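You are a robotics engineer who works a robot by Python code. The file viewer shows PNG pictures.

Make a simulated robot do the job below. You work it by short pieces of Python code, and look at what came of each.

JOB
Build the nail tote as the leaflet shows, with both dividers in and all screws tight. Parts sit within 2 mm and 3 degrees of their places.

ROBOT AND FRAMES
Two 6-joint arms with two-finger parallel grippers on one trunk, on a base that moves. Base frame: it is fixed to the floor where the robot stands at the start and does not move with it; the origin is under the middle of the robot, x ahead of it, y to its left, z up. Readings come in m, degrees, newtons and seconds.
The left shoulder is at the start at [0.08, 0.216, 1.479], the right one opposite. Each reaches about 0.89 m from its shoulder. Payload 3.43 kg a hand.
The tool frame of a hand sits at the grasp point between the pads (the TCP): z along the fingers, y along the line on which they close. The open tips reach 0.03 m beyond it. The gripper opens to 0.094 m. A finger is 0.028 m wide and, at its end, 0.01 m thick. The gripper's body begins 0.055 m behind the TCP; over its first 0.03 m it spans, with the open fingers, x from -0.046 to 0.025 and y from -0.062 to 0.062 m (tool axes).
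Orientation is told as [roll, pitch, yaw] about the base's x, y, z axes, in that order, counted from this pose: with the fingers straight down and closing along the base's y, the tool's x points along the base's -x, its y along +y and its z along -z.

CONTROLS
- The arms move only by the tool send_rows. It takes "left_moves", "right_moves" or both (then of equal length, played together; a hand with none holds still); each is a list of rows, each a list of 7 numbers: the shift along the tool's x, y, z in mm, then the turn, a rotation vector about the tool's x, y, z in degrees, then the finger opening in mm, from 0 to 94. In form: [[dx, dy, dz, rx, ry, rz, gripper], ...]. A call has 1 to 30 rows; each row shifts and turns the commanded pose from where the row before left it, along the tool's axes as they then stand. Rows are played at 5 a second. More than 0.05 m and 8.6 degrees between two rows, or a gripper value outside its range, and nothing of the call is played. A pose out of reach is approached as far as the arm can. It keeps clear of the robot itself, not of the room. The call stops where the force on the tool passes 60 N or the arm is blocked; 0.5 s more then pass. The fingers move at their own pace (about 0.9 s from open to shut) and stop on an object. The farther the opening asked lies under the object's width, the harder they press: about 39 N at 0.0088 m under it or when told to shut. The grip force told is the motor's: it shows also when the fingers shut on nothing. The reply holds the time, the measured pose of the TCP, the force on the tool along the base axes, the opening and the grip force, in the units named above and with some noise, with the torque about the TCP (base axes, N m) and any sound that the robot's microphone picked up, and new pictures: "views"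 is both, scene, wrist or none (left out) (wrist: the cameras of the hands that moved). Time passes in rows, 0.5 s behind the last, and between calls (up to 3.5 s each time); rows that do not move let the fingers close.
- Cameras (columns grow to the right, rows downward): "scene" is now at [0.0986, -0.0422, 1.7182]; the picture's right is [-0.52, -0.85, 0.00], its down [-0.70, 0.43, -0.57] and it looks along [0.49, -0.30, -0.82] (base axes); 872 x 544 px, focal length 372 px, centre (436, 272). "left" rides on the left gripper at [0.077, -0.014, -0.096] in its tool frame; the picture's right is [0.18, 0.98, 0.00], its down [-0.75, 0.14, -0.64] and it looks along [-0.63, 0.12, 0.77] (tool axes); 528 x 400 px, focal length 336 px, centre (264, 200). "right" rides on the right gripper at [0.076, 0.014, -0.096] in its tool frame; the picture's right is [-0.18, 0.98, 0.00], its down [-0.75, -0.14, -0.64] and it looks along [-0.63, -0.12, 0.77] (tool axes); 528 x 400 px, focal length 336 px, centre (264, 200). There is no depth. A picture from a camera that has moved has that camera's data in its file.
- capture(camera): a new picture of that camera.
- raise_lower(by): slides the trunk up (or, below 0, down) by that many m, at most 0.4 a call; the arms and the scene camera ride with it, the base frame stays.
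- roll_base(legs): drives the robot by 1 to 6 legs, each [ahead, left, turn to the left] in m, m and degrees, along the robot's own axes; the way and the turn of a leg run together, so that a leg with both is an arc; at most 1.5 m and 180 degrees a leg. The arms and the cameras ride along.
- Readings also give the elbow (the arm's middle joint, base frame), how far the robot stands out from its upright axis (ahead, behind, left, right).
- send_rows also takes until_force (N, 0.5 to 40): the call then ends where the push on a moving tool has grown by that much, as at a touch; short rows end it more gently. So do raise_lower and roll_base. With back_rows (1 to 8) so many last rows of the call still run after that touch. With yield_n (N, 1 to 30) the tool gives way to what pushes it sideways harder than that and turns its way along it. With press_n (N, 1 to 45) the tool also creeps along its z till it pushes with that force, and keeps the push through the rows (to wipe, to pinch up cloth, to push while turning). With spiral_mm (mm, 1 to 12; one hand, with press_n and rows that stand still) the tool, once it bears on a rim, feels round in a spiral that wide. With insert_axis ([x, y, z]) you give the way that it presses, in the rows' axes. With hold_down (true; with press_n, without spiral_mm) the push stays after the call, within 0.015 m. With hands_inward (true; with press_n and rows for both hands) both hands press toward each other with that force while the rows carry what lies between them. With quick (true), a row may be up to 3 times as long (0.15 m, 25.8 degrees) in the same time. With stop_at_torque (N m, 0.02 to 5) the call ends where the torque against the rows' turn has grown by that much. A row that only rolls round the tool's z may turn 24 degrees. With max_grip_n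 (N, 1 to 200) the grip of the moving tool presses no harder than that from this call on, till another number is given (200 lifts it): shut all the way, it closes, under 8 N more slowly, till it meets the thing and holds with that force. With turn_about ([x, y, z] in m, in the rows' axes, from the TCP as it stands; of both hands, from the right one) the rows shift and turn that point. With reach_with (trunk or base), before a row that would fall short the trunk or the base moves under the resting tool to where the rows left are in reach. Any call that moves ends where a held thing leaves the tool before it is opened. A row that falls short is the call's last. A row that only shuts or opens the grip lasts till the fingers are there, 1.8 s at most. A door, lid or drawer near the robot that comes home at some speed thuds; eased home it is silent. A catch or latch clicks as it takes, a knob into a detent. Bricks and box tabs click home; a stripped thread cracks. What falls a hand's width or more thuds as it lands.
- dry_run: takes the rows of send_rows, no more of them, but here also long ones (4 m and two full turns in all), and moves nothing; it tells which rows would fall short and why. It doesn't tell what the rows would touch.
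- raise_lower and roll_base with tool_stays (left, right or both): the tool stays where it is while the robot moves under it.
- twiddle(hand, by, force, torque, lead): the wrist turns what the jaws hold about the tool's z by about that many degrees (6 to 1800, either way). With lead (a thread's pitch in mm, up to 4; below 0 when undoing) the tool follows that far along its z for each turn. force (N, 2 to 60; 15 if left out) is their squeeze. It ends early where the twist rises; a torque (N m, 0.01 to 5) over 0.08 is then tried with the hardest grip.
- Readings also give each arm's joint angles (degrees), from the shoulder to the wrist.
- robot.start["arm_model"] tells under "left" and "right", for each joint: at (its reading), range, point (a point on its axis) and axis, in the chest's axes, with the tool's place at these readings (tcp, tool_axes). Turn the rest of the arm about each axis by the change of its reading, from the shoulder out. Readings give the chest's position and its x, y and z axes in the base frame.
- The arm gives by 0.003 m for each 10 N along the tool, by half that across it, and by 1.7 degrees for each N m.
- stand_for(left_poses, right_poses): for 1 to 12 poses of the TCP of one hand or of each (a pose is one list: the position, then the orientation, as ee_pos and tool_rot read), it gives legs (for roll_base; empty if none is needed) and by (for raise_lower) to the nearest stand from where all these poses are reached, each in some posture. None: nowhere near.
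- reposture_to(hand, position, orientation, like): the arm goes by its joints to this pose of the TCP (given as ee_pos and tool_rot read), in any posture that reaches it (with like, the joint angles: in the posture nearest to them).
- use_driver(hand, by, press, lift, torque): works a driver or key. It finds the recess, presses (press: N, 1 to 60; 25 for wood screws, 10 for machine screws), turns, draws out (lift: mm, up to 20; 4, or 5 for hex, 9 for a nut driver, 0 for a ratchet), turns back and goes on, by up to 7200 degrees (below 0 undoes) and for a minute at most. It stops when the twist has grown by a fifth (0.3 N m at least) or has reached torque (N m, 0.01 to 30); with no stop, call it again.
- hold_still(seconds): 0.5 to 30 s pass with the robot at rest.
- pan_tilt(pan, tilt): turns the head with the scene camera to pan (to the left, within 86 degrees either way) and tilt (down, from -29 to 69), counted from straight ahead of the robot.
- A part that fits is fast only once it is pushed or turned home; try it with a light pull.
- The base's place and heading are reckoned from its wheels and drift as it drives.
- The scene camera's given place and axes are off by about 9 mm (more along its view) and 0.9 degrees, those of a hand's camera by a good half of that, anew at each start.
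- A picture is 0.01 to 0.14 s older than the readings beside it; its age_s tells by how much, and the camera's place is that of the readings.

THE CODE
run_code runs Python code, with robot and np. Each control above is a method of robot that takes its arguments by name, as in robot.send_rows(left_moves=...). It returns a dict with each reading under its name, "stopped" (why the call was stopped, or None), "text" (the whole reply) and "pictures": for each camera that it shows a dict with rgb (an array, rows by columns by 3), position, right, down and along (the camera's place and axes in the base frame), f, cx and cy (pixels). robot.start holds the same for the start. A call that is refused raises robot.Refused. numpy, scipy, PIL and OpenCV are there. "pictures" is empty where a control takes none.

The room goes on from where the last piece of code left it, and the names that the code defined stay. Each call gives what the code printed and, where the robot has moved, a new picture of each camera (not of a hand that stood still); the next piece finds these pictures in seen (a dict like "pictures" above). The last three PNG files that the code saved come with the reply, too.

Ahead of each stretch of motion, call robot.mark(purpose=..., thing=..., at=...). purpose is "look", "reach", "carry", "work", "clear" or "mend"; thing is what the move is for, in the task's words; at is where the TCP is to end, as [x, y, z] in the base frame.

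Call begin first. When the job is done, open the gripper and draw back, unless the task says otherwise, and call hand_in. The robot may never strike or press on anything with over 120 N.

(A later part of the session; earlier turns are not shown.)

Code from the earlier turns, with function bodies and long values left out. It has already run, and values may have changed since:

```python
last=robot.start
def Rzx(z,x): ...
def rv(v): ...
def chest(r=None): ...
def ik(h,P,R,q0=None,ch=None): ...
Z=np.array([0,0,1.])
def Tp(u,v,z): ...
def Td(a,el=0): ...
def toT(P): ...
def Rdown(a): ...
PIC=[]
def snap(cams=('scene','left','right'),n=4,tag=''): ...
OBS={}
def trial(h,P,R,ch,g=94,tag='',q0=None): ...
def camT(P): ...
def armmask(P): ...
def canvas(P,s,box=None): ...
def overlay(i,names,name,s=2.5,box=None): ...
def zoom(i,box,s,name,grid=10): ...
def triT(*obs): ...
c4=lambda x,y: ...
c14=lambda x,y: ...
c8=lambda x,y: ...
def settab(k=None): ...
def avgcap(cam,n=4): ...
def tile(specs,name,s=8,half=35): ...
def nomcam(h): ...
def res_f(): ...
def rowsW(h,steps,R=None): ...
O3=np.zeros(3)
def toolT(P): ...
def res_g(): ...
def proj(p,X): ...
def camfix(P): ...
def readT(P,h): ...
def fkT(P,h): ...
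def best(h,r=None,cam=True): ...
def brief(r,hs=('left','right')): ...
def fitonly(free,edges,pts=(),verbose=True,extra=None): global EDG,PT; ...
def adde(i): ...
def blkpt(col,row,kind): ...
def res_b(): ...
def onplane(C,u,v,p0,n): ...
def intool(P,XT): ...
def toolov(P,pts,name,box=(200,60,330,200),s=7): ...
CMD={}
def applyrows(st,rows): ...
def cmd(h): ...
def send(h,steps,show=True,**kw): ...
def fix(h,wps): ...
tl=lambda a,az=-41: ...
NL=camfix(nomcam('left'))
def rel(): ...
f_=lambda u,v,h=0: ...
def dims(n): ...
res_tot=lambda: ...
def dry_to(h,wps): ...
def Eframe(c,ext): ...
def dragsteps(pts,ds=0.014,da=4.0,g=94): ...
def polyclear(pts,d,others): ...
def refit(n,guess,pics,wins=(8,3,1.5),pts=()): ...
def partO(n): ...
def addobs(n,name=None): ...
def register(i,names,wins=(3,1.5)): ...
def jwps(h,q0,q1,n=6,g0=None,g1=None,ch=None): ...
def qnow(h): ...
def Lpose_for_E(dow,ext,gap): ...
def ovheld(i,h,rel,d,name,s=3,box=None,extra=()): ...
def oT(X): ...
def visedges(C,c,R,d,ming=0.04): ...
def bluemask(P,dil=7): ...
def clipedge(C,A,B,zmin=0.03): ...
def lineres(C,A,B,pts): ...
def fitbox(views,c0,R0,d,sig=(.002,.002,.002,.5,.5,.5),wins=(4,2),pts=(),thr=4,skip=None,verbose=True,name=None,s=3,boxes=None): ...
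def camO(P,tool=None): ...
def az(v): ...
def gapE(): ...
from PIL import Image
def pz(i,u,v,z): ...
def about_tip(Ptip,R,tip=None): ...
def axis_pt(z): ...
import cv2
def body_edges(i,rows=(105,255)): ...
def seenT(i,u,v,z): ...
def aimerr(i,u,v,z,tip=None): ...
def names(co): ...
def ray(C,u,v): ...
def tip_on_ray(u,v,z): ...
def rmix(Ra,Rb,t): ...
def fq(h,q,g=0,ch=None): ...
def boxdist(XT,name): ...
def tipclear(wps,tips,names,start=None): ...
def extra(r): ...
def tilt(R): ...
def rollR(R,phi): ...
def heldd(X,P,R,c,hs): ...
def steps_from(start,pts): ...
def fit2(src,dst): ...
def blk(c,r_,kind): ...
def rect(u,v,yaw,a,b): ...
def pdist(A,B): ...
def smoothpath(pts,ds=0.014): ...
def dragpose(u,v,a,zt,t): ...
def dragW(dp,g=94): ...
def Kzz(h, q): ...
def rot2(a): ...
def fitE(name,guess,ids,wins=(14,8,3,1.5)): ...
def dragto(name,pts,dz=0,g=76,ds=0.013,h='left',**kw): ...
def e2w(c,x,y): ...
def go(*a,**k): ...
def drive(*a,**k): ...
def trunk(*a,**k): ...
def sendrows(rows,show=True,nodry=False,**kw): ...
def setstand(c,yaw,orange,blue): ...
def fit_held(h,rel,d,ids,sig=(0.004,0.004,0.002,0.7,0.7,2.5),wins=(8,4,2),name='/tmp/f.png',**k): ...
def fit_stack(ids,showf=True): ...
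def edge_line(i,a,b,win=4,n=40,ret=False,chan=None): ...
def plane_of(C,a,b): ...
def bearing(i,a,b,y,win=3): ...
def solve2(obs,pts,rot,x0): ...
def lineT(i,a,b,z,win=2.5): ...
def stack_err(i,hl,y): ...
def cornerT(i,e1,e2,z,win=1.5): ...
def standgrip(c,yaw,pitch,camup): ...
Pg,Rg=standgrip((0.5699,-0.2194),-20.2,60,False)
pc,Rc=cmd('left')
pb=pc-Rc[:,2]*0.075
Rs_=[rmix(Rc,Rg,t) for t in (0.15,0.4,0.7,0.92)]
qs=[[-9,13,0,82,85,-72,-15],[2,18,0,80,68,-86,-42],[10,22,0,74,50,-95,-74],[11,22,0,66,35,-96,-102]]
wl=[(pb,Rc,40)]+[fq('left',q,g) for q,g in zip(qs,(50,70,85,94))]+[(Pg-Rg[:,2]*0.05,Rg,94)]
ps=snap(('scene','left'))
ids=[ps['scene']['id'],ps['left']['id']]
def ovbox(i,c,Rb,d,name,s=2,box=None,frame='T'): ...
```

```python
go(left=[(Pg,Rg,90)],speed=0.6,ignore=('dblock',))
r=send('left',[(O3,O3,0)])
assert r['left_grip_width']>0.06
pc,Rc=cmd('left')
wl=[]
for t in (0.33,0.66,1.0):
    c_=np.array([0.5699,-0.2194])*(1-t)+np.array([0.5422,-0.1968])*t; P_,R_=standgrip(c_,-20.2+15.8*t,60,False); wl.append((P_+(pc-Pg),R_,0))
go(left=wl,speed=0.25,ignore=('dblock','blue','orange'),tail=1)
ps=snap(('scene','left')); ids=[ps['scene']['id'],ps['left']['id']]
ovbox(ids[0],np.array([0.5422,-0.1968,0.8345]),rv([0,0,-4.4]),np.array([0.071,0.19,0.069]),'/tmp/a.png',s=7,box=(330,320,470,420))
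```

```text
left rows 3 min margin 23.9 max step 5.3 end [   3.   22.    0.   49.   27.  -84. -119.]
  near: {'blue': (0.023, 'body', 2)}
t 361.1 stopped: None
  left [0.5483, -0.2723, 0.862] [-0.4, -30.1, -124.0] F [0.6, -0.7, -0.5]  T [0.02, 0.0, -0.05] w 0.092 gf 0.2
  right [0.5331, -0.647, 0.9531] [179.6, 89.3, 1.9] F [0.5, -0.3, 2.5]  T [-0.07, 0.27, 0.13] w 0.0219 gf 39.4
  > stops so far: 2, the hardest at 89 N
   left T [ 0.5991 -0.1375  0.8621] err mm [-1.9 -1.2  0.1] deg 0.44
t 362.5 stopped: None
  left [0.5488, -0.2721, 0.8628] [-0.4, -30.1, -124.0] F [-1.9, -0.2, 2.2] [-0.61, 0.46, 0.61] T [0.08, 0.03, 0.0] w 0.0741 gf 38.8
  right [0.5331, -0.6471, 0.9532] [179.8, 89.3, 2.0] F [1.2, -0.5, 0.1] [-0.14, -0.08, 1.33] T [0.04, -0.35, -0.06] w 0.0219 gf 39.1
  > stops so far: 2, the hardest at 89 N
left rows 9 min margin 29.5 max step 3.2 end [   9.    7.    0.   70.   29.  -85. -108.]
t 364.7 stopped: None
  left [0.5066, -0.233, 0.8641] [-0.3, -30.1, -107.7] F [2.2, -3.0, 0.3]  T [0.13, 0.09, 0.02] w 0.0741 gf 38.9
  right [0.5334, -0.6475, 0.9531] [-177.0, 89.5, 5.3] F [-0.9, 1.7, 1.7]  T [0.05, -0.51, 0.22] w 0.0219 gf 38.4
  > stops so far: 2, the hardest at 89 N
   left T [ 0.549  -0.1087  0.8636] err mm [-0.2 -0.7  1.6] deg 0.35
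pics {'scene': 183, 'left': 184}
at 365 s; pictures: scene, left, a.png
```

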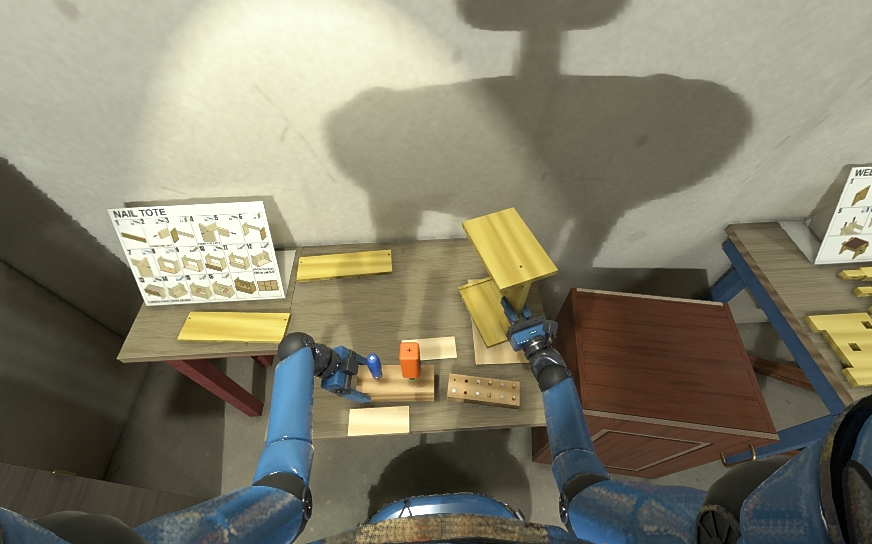

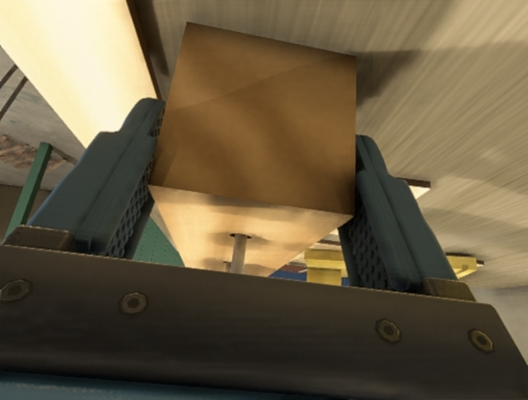

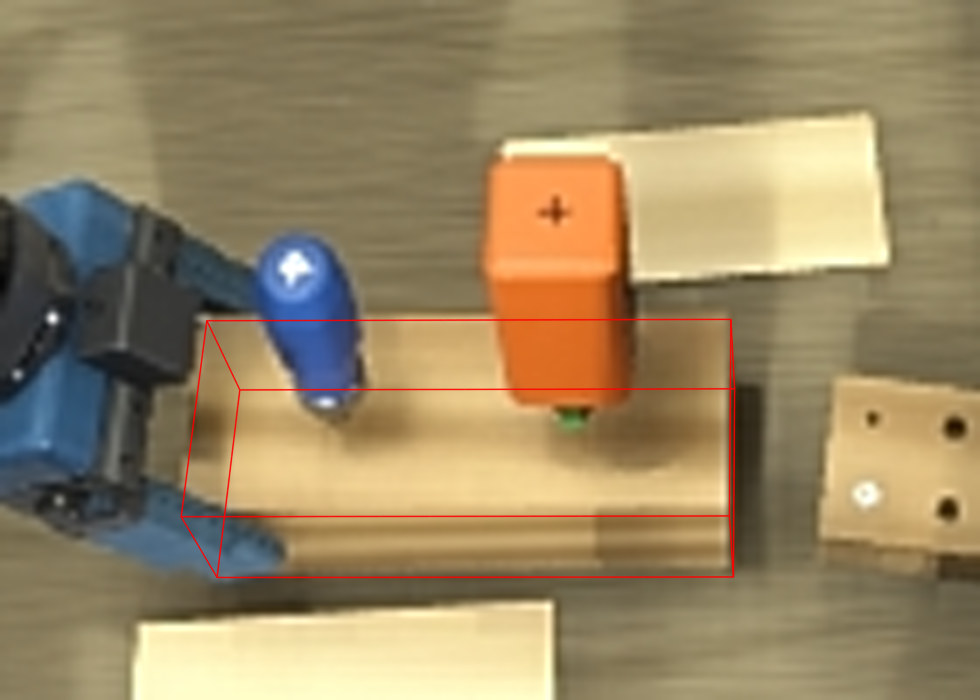

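```python
DRV=seenT(183,409.3,349.8,1.0245)[:2]; print(DRV, seenT(183,371.7,357.8,0.996))
setstand((0.5435,-0.197),-4.4,DRV,(0.544,-0.156))
pc,Rc=cmd('left'); Rd=Rdown(-5)
Ppre=Tp(DRV[0],DRV[1],1.068); Rpre=tl(10,-25)@Rd
wl=[(pc-Rc[:,2]*0.055,Rc,94),(Tp(0.545,-0.075,0.98),rmix(Rc,Rpre,0.3),90),(Tp(0.54,-0.10,1.05),rmix(Rc,Rpre,0.62),80),(Tp(0.54,-0.17,1.075),tl(4,-15)@rmix(Rc,Rpre,0.88),72),(Ppre,Rpre,72)]
go(left=wl,dry=True)
for P_,R_,g_ in wl: trial('left',P_,R_,chest(),g_,q0=np.array([0,5,0,100,10,-100,-40.]))
```

```text
[ 0.5461 -0.2427] [ 0.5468 -0.1576  0.996 ]
left rows 19 min margin 5.8 max step 11.2 end [ -26.    6.    0.  113.   -0. -109.   21.]
  near: {'dblock': (-0.026, 'finger', 0), 'blue': (0.009, 'finger', 0), 'orange': (0.015, 'finger', 17)}
every row is in reach
 [  13.    6.   80.   29.  -95. -107.] m 20 {'dblock': (0.019, 'finger', 0)}
 [  12.   -0.  101.   26. -100.  -74.] m 15 {}
 [   4.   -2.  118.   17. -106.  -36.] m 9 {}
 [ -13.   -1.  122.    5. -105.    0.] m 10 {'orange': (0.022, 'finger', 0)}
 [ -26.    6.  113.   -0. -109.   21.] m 6 {'orange': (0.017, 'finger', 0)}
at 365 s; pictures: scene
```

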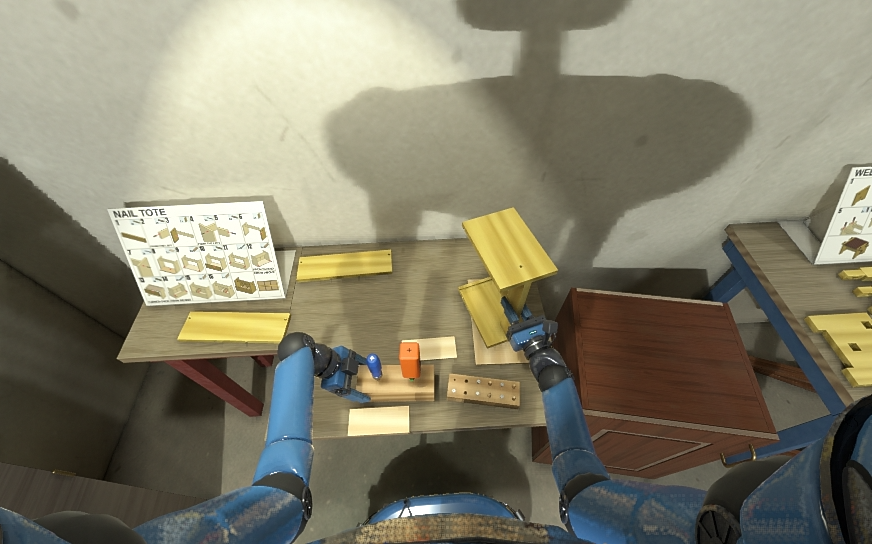

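```python
robot.mark(purpose='reach',thing='electric screwdriver',at=list(map(float,Tp(DRV[0],DRV[1],0.973))))
r=send('left',[(O3,O3,94)])
go(left=wl,speed=0.9,tail=1)
ps=snap(('scene','left')); ids=[ps['scene']['id'],ps['left']['id']]
zoom(ids[1],(190,0,350,170),5,'/tmp/a.png',grid=10)
zoom(ids[0],(380,330,450,400),10,'/tmp/b.png',grid=10)
```

```text
t 365.9 stopped: None
  left [0.5066, -0.2329, 0.8637] [-0.4, -30.1, -107.9] F [0.0, 0.1, 0.3] [-0.13, -0.33, 0.43] T [-0.01, 0.01, -0.04] w 0.0939 gf 0.0
  right [0.5331, -0.647, 0.953] [-179.2, 89.5, 3.0] F [-1.0, 0.4, 3.6] [-0.11, -0.32, 1.31] T [-0.05, 0.27, -0.19] w 0.0219 gf 38.6
  > stops so far: 2, the hardest at 89 N
left rows 15 min margin 5.9 max step 11.9 end [ -26.    6.    0.  113.   -0. -109.   21.]
  near: {'dblock': (0.009, 'finger', 0), 'blue': (0.012, 'finger', 7), 'orange': (0.015, 'finger', 13)}
t 369.6 stopped: None
  left [0.4729, -0.364, 1.0701] [-3.6, -9.1, -18.5] F [0.0, -0.2, 0.3]  T [0.06, -0.03, 0.01] w 0.0718 gf 0.1
  right [0.5332, -0.6471, 0.9532] [-175.9, 89.2, 6.3] F [0.5, 0.5, 0.4]  T [0.18, -0.32, 0.11] w 0.0219 gf 39.4
  > stops so far: 2, the hardest at 89 N
   left T [ 0.5468 -0.2436  1.0702] err mm [ 0.5 -1.   2.2] deg 0.39
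pics {'scene': 185, 'left': 186}
at 370 s; pictures: scene, right, left, a.png, b.png
```

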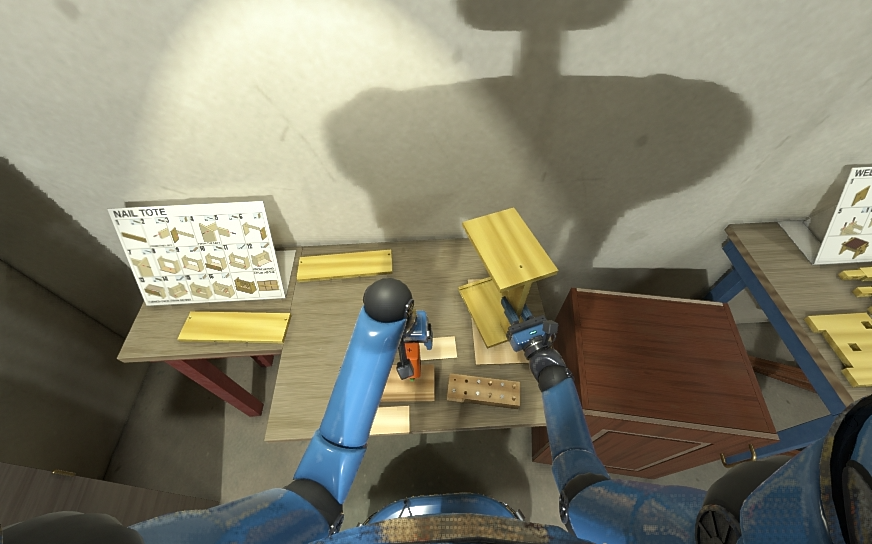

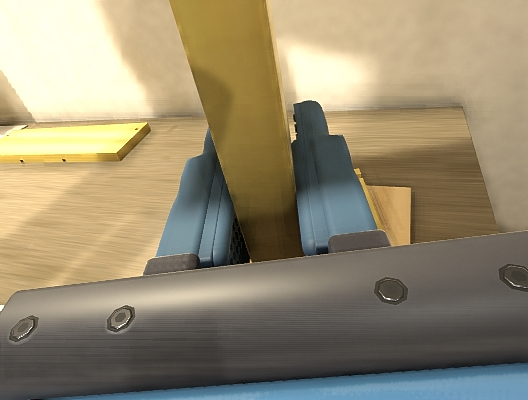

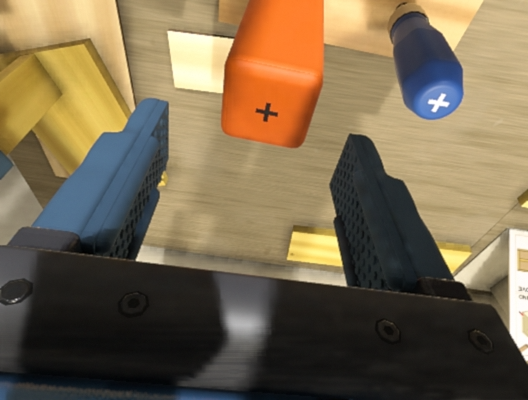

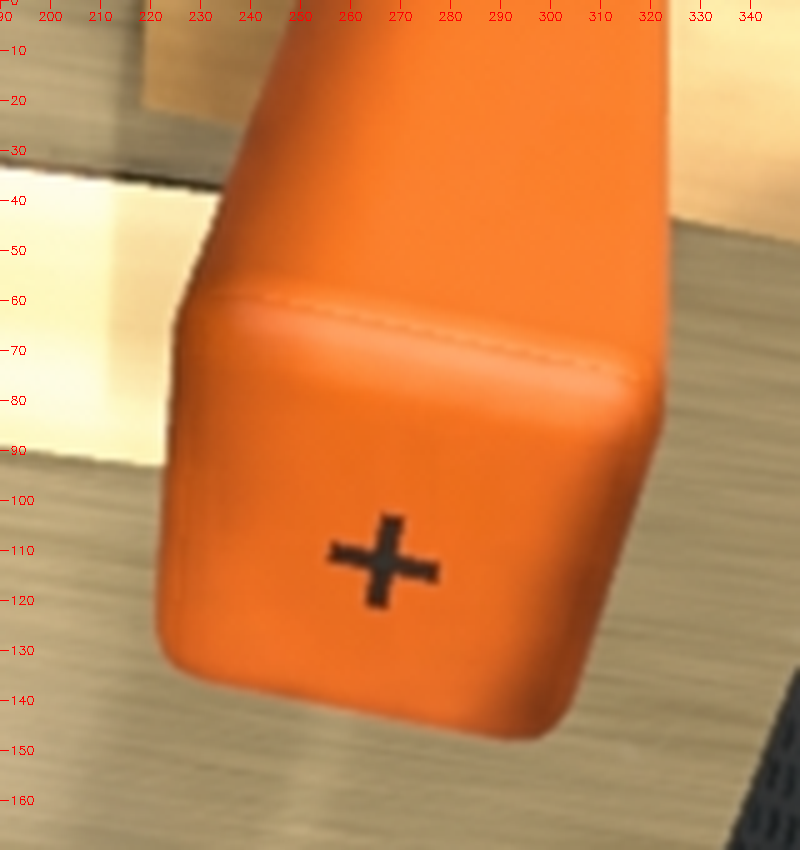

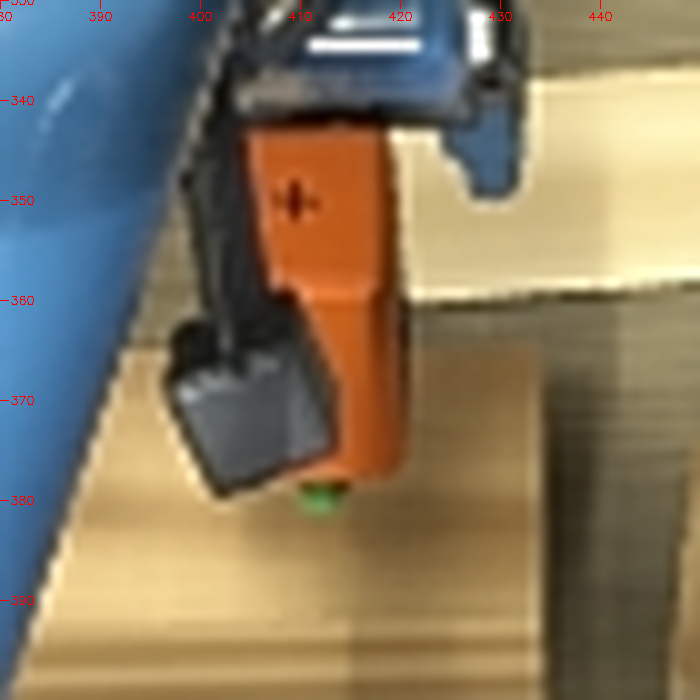

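```python
i=ids[1]
top,er=triT((i,266.6,112.3),(ids[0],409.4,350.1)); print(top,er,seenT(i,266.6,112.3,1.0245))
C=camT(PIC[i])
A,B,s1,n1=edge_line(i,(247,3),(229,52),win=3); A2_,B2_,s2,n2=edge_line(i,(323.8,3),(323.2,68),win=3)
n_1=plane_of(C,A,B)[1]; n_2=plane_of(C,A2_,B2_)[1]; dd=np.cross(n_1,n_2); dd/=-dd[2]; print(s1,s2,dd)
print('yaw',lineT(i,(236,137),(285,146.5),1.022,win=2))
C0=camT(PIC[105]); A,B,_,_=edge_line(105,(243,3),(224,56),win=4); A2_,B2_,_,_=edge_line(105,(315.5,3),(316.5,68),win=4)
d0=np.cross(plane_of(C0,A,B)[1],plane_of(C0,A2_,B2_)[1]); print('first time',d0/-d0[2])
```

```text
[ 0.546  -0.2423  1.023 ] [0.2 0.2] [ 0.5449 -0.2424  1.0245]
0.1 0.09 [-0.0224  0.0156 -1.    ]
yaw (85.29, 0.04, 40, array([ 0.5627, -0.2559,  1.022 ]), array([ 0.5647, -0.2316,  1.022 ]))
first time [ 0.0005  0.0072 -1.    ]
at 370 s; pictures: none, as the robot has not moved
```

```python
top=np.array([0.5452,-0.2424,1.0245]); dirT=np.array([-0.023,0.012,-1.0])
def dT(v): return Tp(*v)-Tp(0,0,0)
zc_=dT(np.array([-0.016,0.009,-1.0])); zc_/=np.linalg.norm(zc_)
Rg=Rzx(zc_,-Td(-4.7))
Pg=Tp(*(top+dirT*0.052))+Td(0)*0.001
go(left=[(Tp(top[0],top[1],1.035),tl(3,-25)@Rg,72),(Tp(top[0],top[1],1.005),Rg,66),(Pg,Rg,60)],ignore=('orange',),speed=0.7)
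r=send('left',[(O3,O3,0)])
p,R=best('left'); Pdrv0T=toT(p)
print('top in tool',R.T@(Tp(*top)-p),'tip',R.T@(Tp(*(top+dirT*0.219))-p))
ps=snap(('left',))
```

```text
left rows 5 min margin 5.0 max step 5.7 end [ -26.    9.    0.   93.   -0. -102.   21.]
  near: {'blue': (0.018, 'fingerb', 3)}
t 371.7 stopped: None
  left [0.4705, -0.3608, 0.9748] [0.2, 1.3, -18.4] F [0.2, -0.3, 0.5]  T [-0.02, 0.0, -0.01] w 0.0601 gf 0.1
  right [0.533, -0.6472, 0.953] [-175.3, 89.2, 6.9] F [-3.8, 0.2, 4.0]  T [-0.06, 0.54, -0.05] w 0.0219 gf 39.1
  > stops so far: 2, the hardest at 89 N
   left T [ 0.5445 -0.2424  0.9752] err mm [-0.6 -0.5  2.7] deg 0.33
t 372.9 stopped: None
  left [0.47, -0.361, 0.9753] [0.4, 1.0, -18.4] F [-0.2, 1.5, 0.7] [0.2, 0.7, 0.29] T [0.19, -0.02, -0.03] w 0.0464 gf 38.8
  right [0.5332, -0.6471, 0.9531] [-173.5, 89.2, 8.7] F [-0.2, 1.0, 0.5] [-0.35, -0.06, 0.62] T [0.16, -0.3, 0.12] w 0.0219 gf 39.3
  > stops so far: 2, the hardest at 89 N
top in tool [ 0.0004  0.0004 -0.0494] tip [0.0014 0.001  0.1697]
pics {'left': 187}
at 373 s; pictures: scene, left
```

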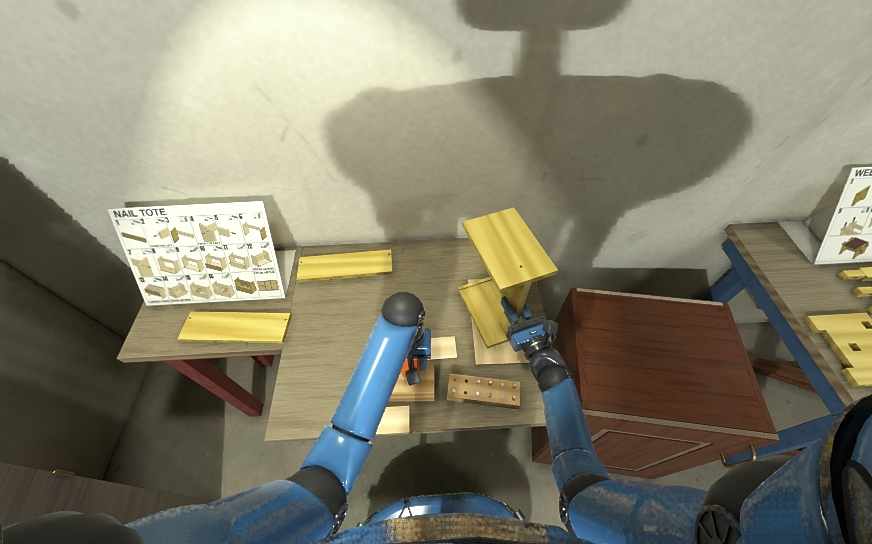

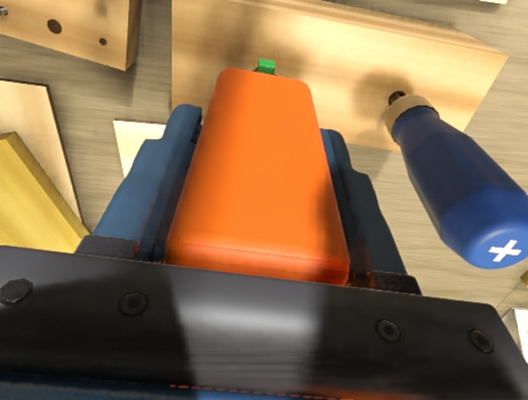

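```python
TIP=np.array([0.0014,0.0005,0.1695])
OBS.pop('orange')
def lift_driver_to(S,yaw,extra=[]):
    pc,Rc=cmd('left'); tip0=pc+Rc@TIP; t0=toT(tip0)
    Rs=Rdown(yaw); R5=Rdown(-5)
    w=[(tip0+Z*0.03,Rc),(tip0+Z*0.052,rmix(Rc,R5,0.5)),(tip0+Z*0.068,tl(3,-25)@R5),(tip0+Z*0.082,tl(6,-25)@R5)]+extra+[(Tp(t0[0]*0.6+S[0]*0.4,-0.285,0.892),tl(6,-30)@rmix(R5,Rs,0.4)),(Tp(S[0]+0.003,S[1]+0.02,0.875),tl(3,-35)@rmix(R5,Rs,0.9)),(Tp(S[0],S[1],S[2]+0.012),Rs)]
    return [(about_tip(t,R),R,0) for t,R in w]
S0=np.array([0.5126,-0.3395,0.8383])
wl=lift_driver_to(S0,-25)
print(tipclear(wl[3:],[TIP],['dblock'],start=wl[3][:2]))
robot.mark(purpose='reach',thing='screw',at=list(map(float,wl[-1][0])))
go(left=wl,speed=0.55,tail=1)
ps=snap(('scene','left')); ids=[ps['scene']['id'],ps['left']['id']]
zoom(ids[1],(235,15,290,85),12,'/tmp/a.png',grid=5)
print(proj(camT(PIC[ids[1]]),S0),proj(NL,TIP))
```

```text
(np.float64(0.013855735264287322), 'dblock', array([ 0.541, -0.24 ,  0.885]))
left rows 10 min margin 3.2 max step 6.1 end [ -39.   13.    0.   95.   -0. -108.   15.]
t 375.4 stopped: None
  left [0.4188, -0.4485, 1.0207] [-0.2, 0.4, -38.7] F [0.1, -0.6, -2.8]  T [-0.03, -0.06, 0.01] w 0.0464 gf 38.7
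  right [0.5334, -0.6475, 0.953] [-175.8, 89.3, 6.3] F [-0.9, -0.2, -0.1]  T [0.0, -0.51, -0.05] w 0.0219 gf 39.0
  > stops so far: 2, the hardest at 89 N
   left T [ 0.5139 -0.3399  1.0211] err mm [0.4 0.6 1.3] deg 0.46
pics {'scene': 188, 'left': 189}
[260.7352  43.6344] [261.7356  47.2249]
at 375 s; pictures: scene, left, a.png
```

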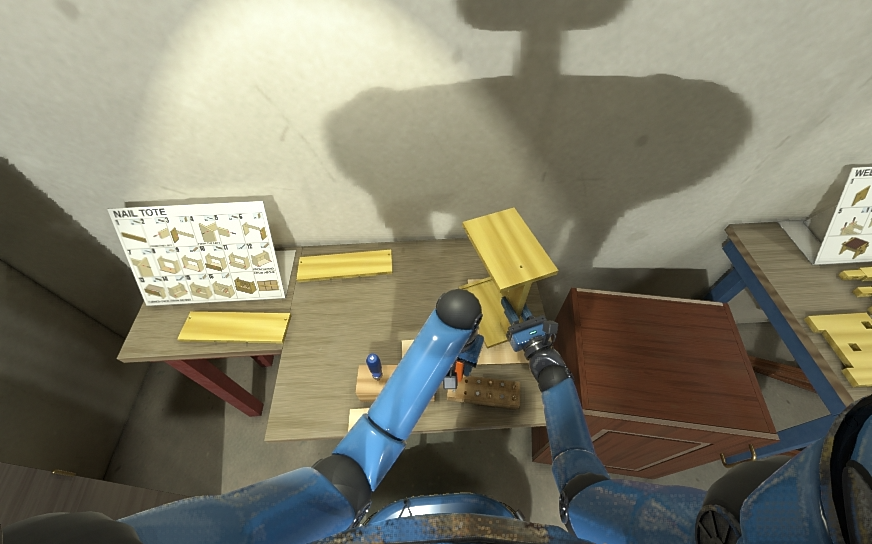

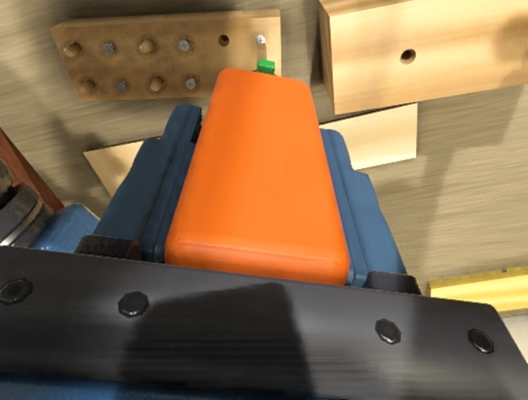

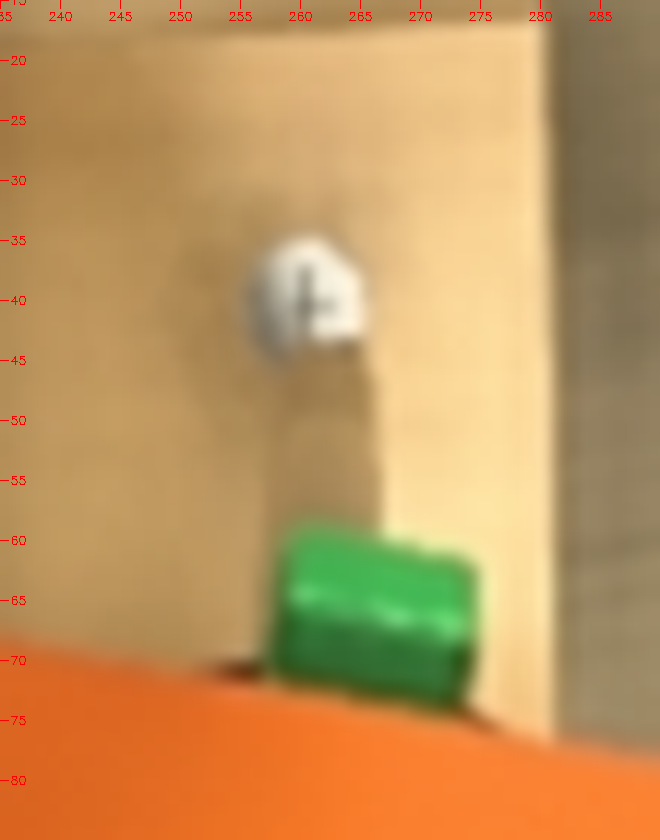

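```python
print(last['t'],last['left_ee_pos'],last['left_grip_width'])
TIP=tip_on_ray(262.1,43.2,0.1695); print(TIP)
XT,xt,e=aimerr(189,260.5,40.1,0.8383); print(XT,xt,e)
print('block hole',seenT(189,223.7,40.6,0.832),blk(1,0,'base'))
print('stand hole',seenT(189,408.0,56.5,0.869))
```

```text
375.4 [0.4188, -0.4485, 1.0207] 0.0464
[0.0042 0.0003 0.1695]
[ 0.5101 -0.339   0.8383] [ 0.0024 -0.0007  0.1825] [ 0.0007 -0.0019 -0.013 ]
block hole [ 0.5048 -0.3677  0.832 ] [ 0.5068 -0.3688  0.8321]
stand hole [ 0.5386 -0.2391  0.869 ]
at 375 s; pictures: none, as the robot has not moved
```

```python
pa,Ra=best('left')
robot.mark(purpose='work',thing='screw',at=list(map(float,pa+e-Z*0.003)))
r=send('left',[(np.array([e[0],e[1],-0.007]),O3,0)]+[(-Z*0.002,O3,0)]*7,until_force=4)
p,R=best('left'); print('moved',np.round((p-pa)*1000,1),'tip',toT(p+R@TIP))
ps=snap(('left',)); zoom(ps['left']['id'],(240,25,285,70),16,'/tmp/a.png',grid=5)
```

```text
t 377.3 stopped: stopped in row 6 (left hand): the force on the tool changed by as much as was asked; the commanded pose now lies on the row's line, as far along as the tool got
  left [0.4183, -0.4508, 1.0082] [-0.2, 0.4, -38.6] F [-0.5, 1.2, -2.7]  T [-0.04, 0.04, 0.01] w 0.0464 gf 38.8
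  right [0.5333, -0.6474, 0.953] [-177.5, 89.1, 4.6] F [-1.1, -1.9, 2.6]  T [-0.02, 0.4, 0.04] w 0.0219 gf 39.2
  > stops so far: 2, the hardest at 89 N
  > stopped in row 6 (left hand): the force on the tool changed by as much as was asked; the commanded pose now lies on the row's line, as far along as the tool got
moved [  0.5  -2.9 -12.7] tip [ 0.51   -0.3406  0.8389]
pics {'left': 190}
at 377 s; pictures: scene, left, a.png
```

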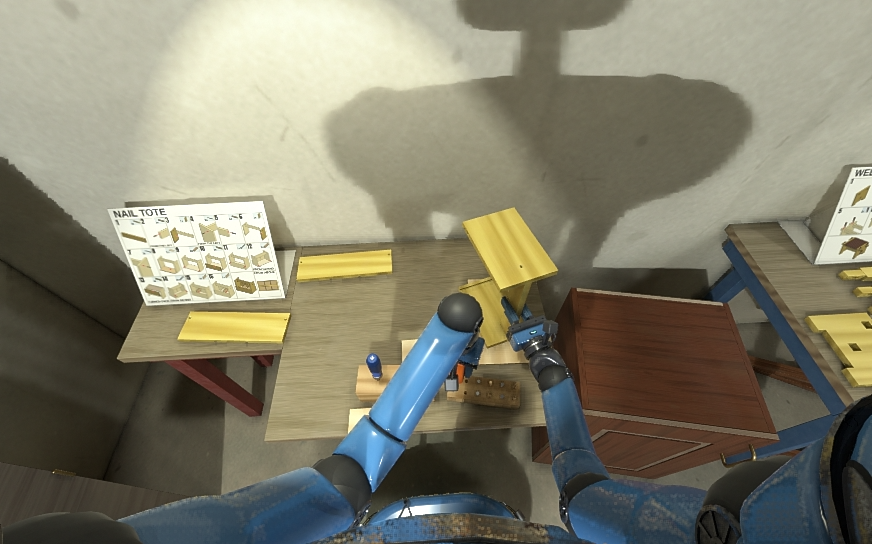

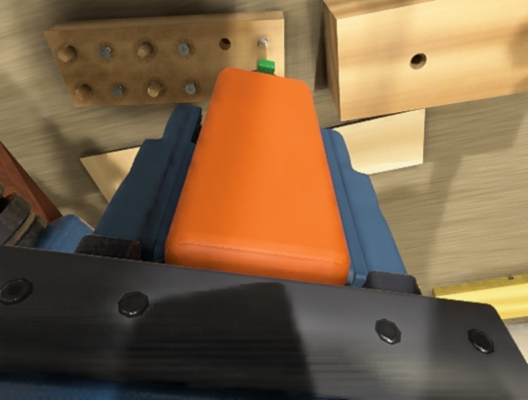

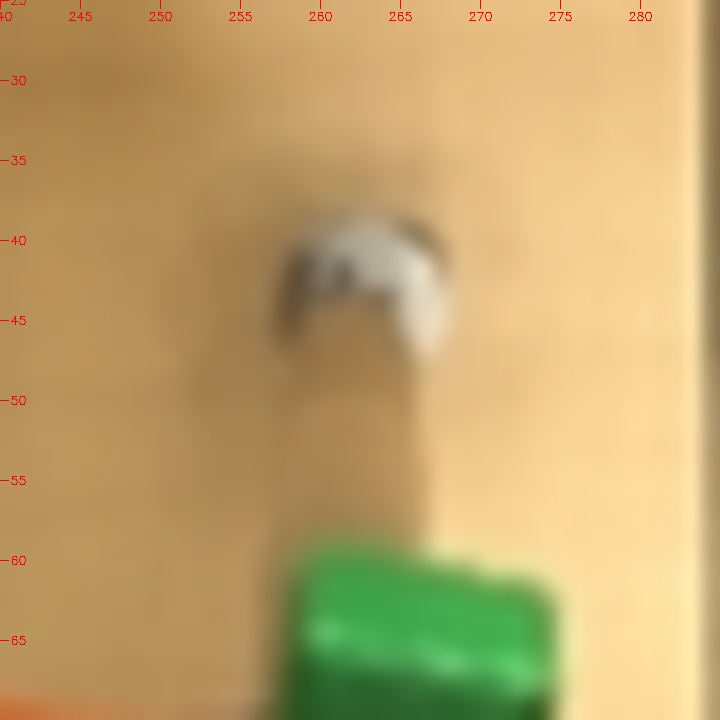

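```python
pa,Ra=best('left'); CMD.clear()
tip0=pa+Ra@TIP
pts=[]
for k in range(1,7):
    R_=rv([0,0,-7.5*k])@Ra; pts.append((about_tip(tip0+Ra[:,1]*0.0006,R_),R_,0))
r=send('left',steps_from((pa,Ra),pts)+[(O3,O3,0)]*2,press_n=6)
p,R=best('left'); print('moved',np.round((p-pa)*1000,1),'tip',toT(p+R@TIP),extra(r))
ps=snap(('left',)); zoom(ps['left']['id'],(240,25,285,70),16,'/tmp/a.png',grid=5)
```

```text
t 379.0 stopped: None
  left [0.4159, -0.453, 1.0065] [0.0, 0.4, -83.8] F [1.4, 0.6, 3.7] [0.49, 0.7, 3.3] T [0.15, -0.12, 0.03] w 0.0464 gf 38.6
  right [0.5332, -0.6474, 0.9531] [-175.8, 89.1, 6.3] F [0.7, 0.8, -0.2] [0.05, 0.05, 1.09] T [0.14, -0.39, 0.14] w 0.0219 gf 39.0
  > stops so far: 2, the hardest at 89 N
moved [-2.5 -2.  -1.6] tip [ 0.5115 -0.3401  0.8373] {'stopped': None, 't': 379.0, 'stops so far': '2, the hardest at 89 N'}
pics {'left': 191}
at 379 s; pictures: scene, left, a.png
```

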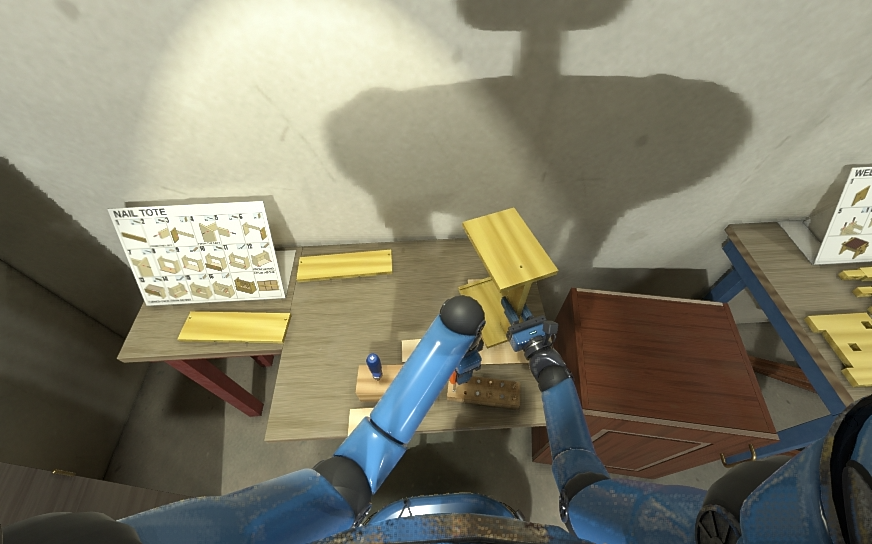

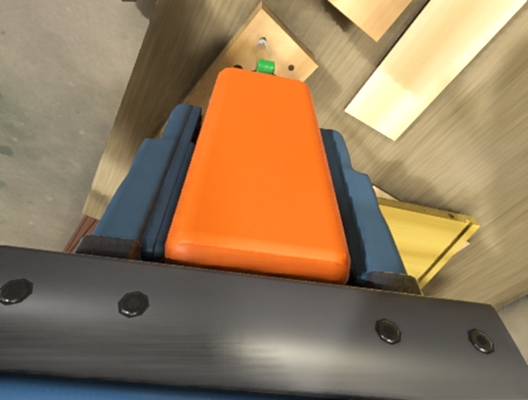

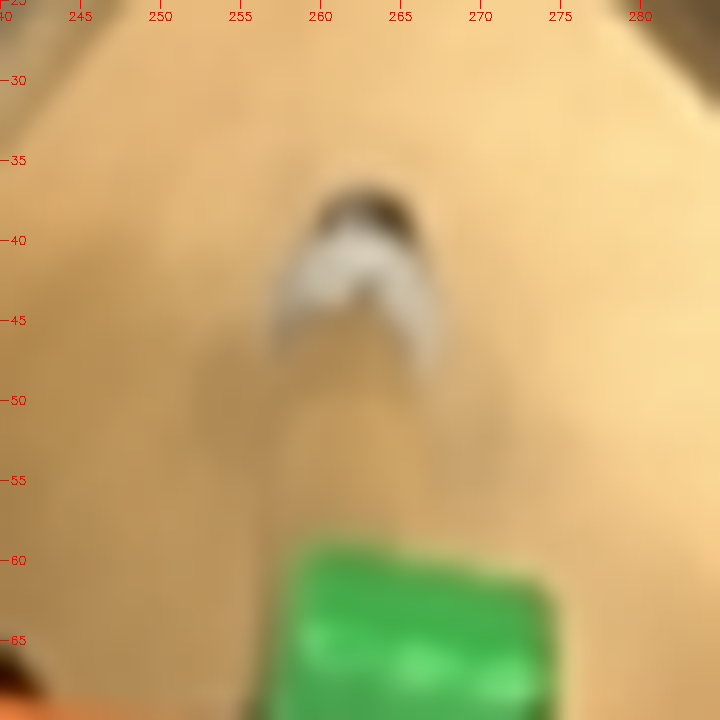

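```python
pa,Ra=best('left')
robot.mark(purpose='carry',thing='screw',at=list(map(float,Tp(0.688,-0.501,1.32))))
r=send('left',[(Z*d_,O3,0) for d_ in (0.005,0.008,0.011,0.012,0.010)])
CMD.clear()
ps=snap(('scene','left')); ids=[ps['scene']['id'],ps['left']['id']]
zoom(ids[1],(235,5,290,75),12,'/tmp/a.png',grid=5)
zoom(ids[0],(500,250,545,290),16,'/tmp/b.png',grid=5)
```

```text
t 383.2 stopped: None
  left [0.4156, -0.4534, 1.0523] [-0.1, 0.1, -83.7] F [0.5, -0.2, -3.5]  T [0.0, 0.0, 0.0] w 0.0464 gf 38.8
  right [0.5334, -0.6489, 0.9541] [-176.6, 88.9, 5.6] F [0.7, 0.4, -0.1]  T [0.08, -0.4, -0.02] w 0.0218 gf 38.9
  > stops so far: 2, the hardest at 89 N
pics {'scene': 192, 'left': 193}
at 383 s; pictures: scene, left, a.png, b.png
```

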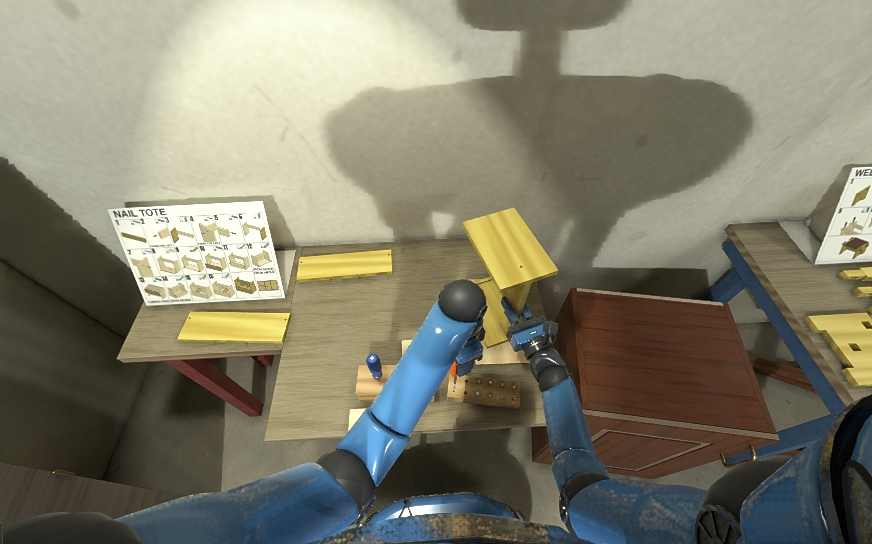

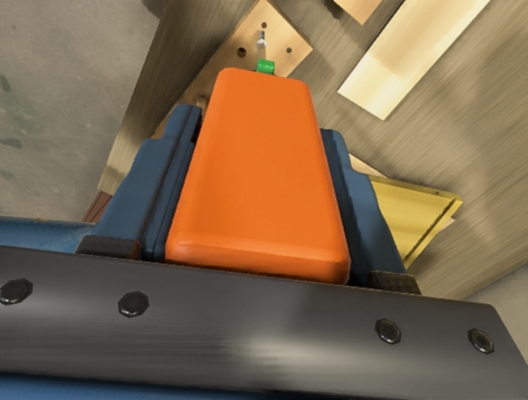

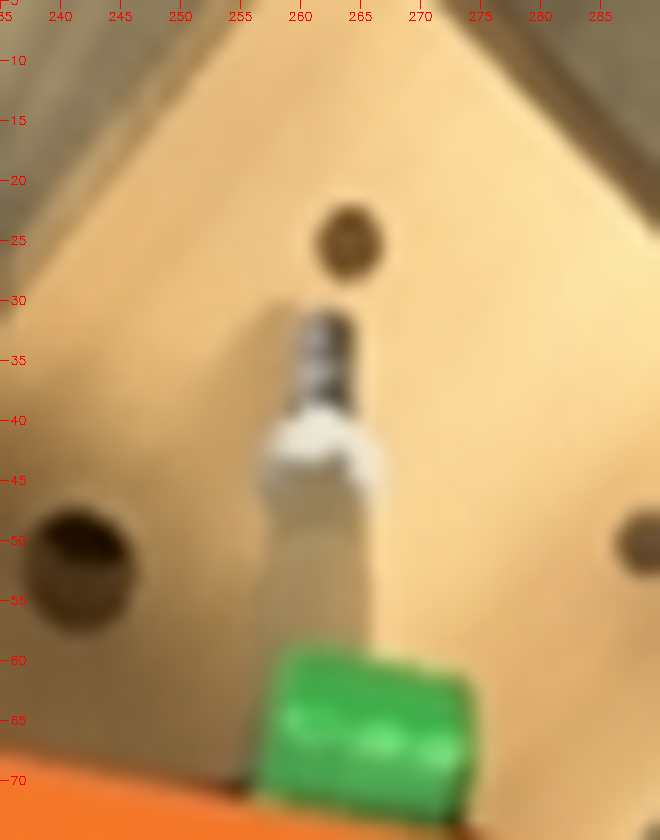

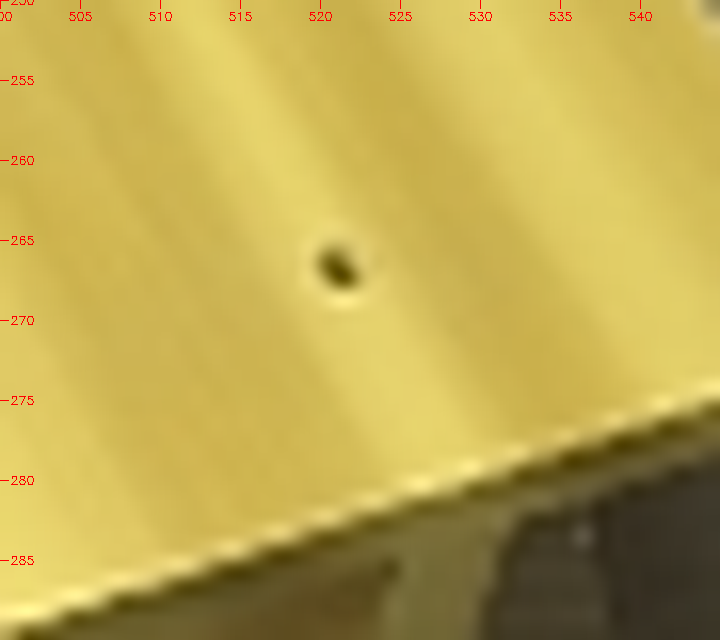

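```python
ZF=1.105
HOLE=seenT(192,521.3,266.4,ZF); print(HOLE)
SPT=tip_on_ray(262.1,30.6,0.2025); print(SPT)
Rv=Rdown(-70)
Pe=about_tip(Tp(HOLE[0],HOLE[1],ZF+0.011),Rv,SPT)
qe=ik('left',Pe,Rv,np.array([-40,74,0,35,0,-110,-35.])); print(np.round(qe,1))
qs=[[-32,23,0,96,0,-112,-34],[-25,39,0,87,0,-111.5,-36],[-22,57,0,70,0,-111.5,-38],[-24,70,0,54,0,-111.5,-38],[-30,76,0,44,0,-111.8,-35],[-37,77,0,38,0,-112,-32]]
wps=[fq('left',q) for q in qs]+[(Pe,Rv,0)]
m=tipclear(wps[:-1],[SPT,[0,0,0.15],[0,0,0.1],[0,0,0.05]],['E2','handle']); print(m)
for P_,R_,g_ in wps: print(np.round(toT(P_+R_@SPT),3))
assert m[0]>0.025
go(left=wps,speed=0.75,tail=1)
ps=snap(('scene','left')); ids=[ps['scene']['id'],ps['left']['id']]
zoom(ids[1],(235,5,290,75),12,'/tmp/a.png',grid=5)
zoom(ids[0],(495,235,550,285),14,'/tmp/b.png',grid=5)
```

```text
[ 0.6885 -0.5015  1.105 ]
[ 0.0048 -0.0002  0.2025]
[ -40.5   77.1    0.    31.2   -0.  -108.3  -29.2]
(np.float64(0.04661693917919047), 'E2', array([ 0.724, -0.477,  1.152]))
[ 0.618 -0.339  0.901]
[ 0.754 -0.334  1.007]
[ 0.833 -0.33   1.105]
[ 0.839 -0.36   1.163]
[ 0.792 -0.421  1.175]
[ 0.724 -0.477  1.152]
[ 0.688 -0.501  1.116]
left rows 20 min margin 1.4 max step 7.8 end [ -40.   77.    0.   31.   -0. -108.  -29.]
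t 388.3 stopped: None
  left [0.5507, -0.6516, 1.316] [0.1, 0.1, -83.7] F [-0.2, 0.4, -3.0]  T [-0.02, -0.03, -0.02] w 0.0464 gf 38.3
  right [0.5335, -0.649, 0.954] [-176.4, 89.0, 5.7] F [-0.7, -0.4, 2.5]  T [-0.06, 0.34, 0.11] w 0.022 gf 39.4
  > stops so far: 2, the hardest at 89 N
   left T [ 0.6907 -0.5064  1.3169] err mm [ 0.3 -0.6 -1.6] deg 0.09
pics {'scene': 194, 'left': 195}
at 388 s; pictures: scene, left, a.png, b.png
```

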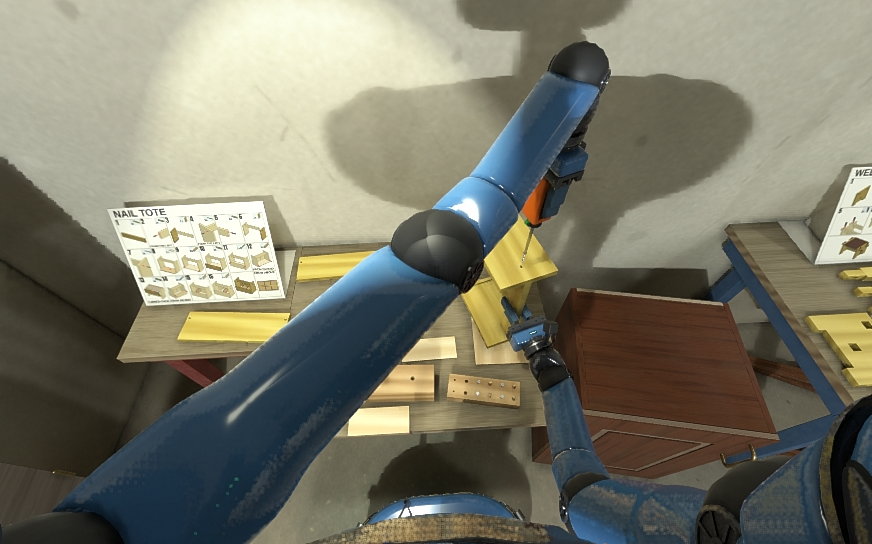

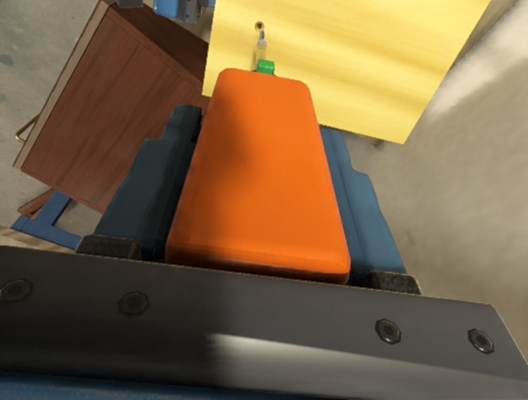

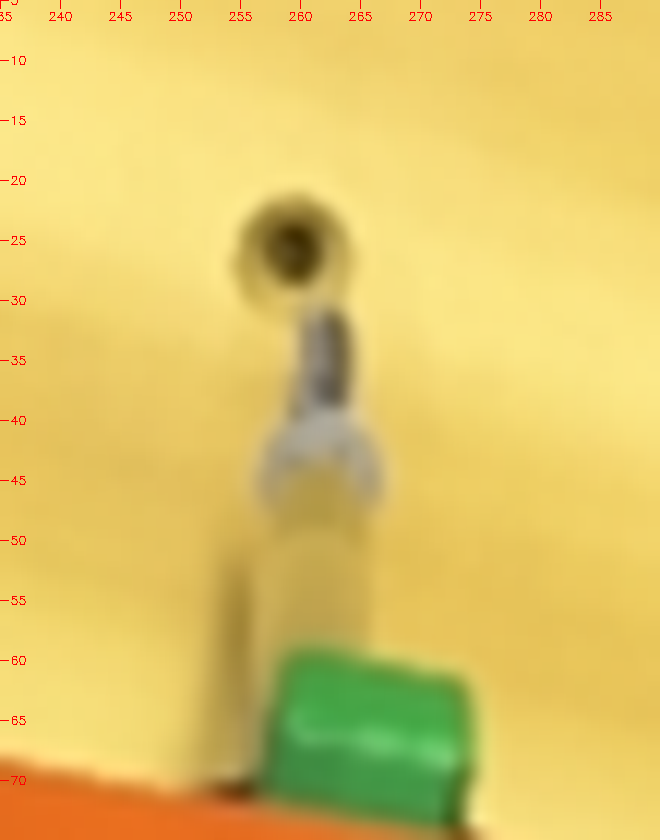

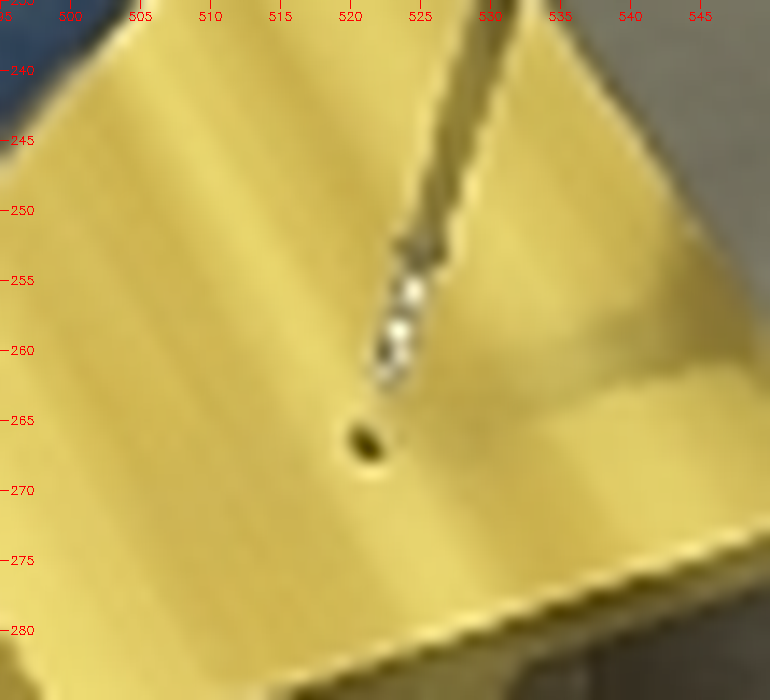

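```python
Xh,e1=triT((ids[1],259.4,26.6),(ids[0],521.3,266.4)); Xp,e2=triT((ids[1],262.2,30.7),(ids[0],522.7,262.6)); print(Xh,Xp,Xh-Xp,intool(PIC[ids[1]],Xp))
XT,xt,e=aimerr(ids[1],259.4,26.6,ZF,tip_on_ray(262.2,30.7,0.2015)); print(XT,e)
ed=(e+dT(Xh-Xp))/2; print(ed)
pa,Ra=best('left')
robot.mark(purpose='carry',thing='screw',at=list(map(float,pa+np.array([ed[0],ed[1],-0.03]))))
r=send('left',[(np.array([ed[0],ed[1],-0.005]),O3,0)]+[(-Z*0.004,O3,0)]*8,until_force=3)
p,R=best('left'); print('moved',np.round((p-pa)*1000,1),'tcp above face',toT(p)[2]-ZF)
ps=snap(('left',)); zoom(ps['left']['id'],(240,20,285,65),14,'/tmp/a.png',grid=5)
```

```text
[ 0.6873 -0.5014  1.1069] [ 0.6894 -0.5018  1.1178] [-0.0021  0.0004 -0.0109] [ 0.0046 -0.0005  0.1993]
[ 0.6874 -0.5022  1.105 ] [-0.0023 -0.0004 -0.0106]
[-0.0021  0.0002 -0.0108]
t 390.5 stopped: stopped in row 8 (left hand): the force on the tool changed by as much as was asked; the commanded pose now lies on the row's line, as far along as the tool got
  left [0.5469, -0.651, 1.2902] [0.0, 0.1, -83.7] F [0.5, 0.9, -3.1]  T [0.0, -0.02, 0.0] w 0.0464 gf 38.6
  right [0.5335, -0.6491, 0.9539] [-175.9, 89.0, 6.2] F [-1.2, 0.5, -0.2]  T [0.04, 0.16, -0.08] w 0.0219 gf 39.2
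  > stops so far: 2, the hardest at 89 N
  > stopped in row 8 (left hand): the force on the tool changed by as much as was asked; the commanded pose now lies on the row's line, as far along as the tool got
moved [ -3.2   0.2 -27.1] tcp above face 0.18485562262997357
pics {'left': 196}
at 390 s; pictures: scene, left, a.png
```

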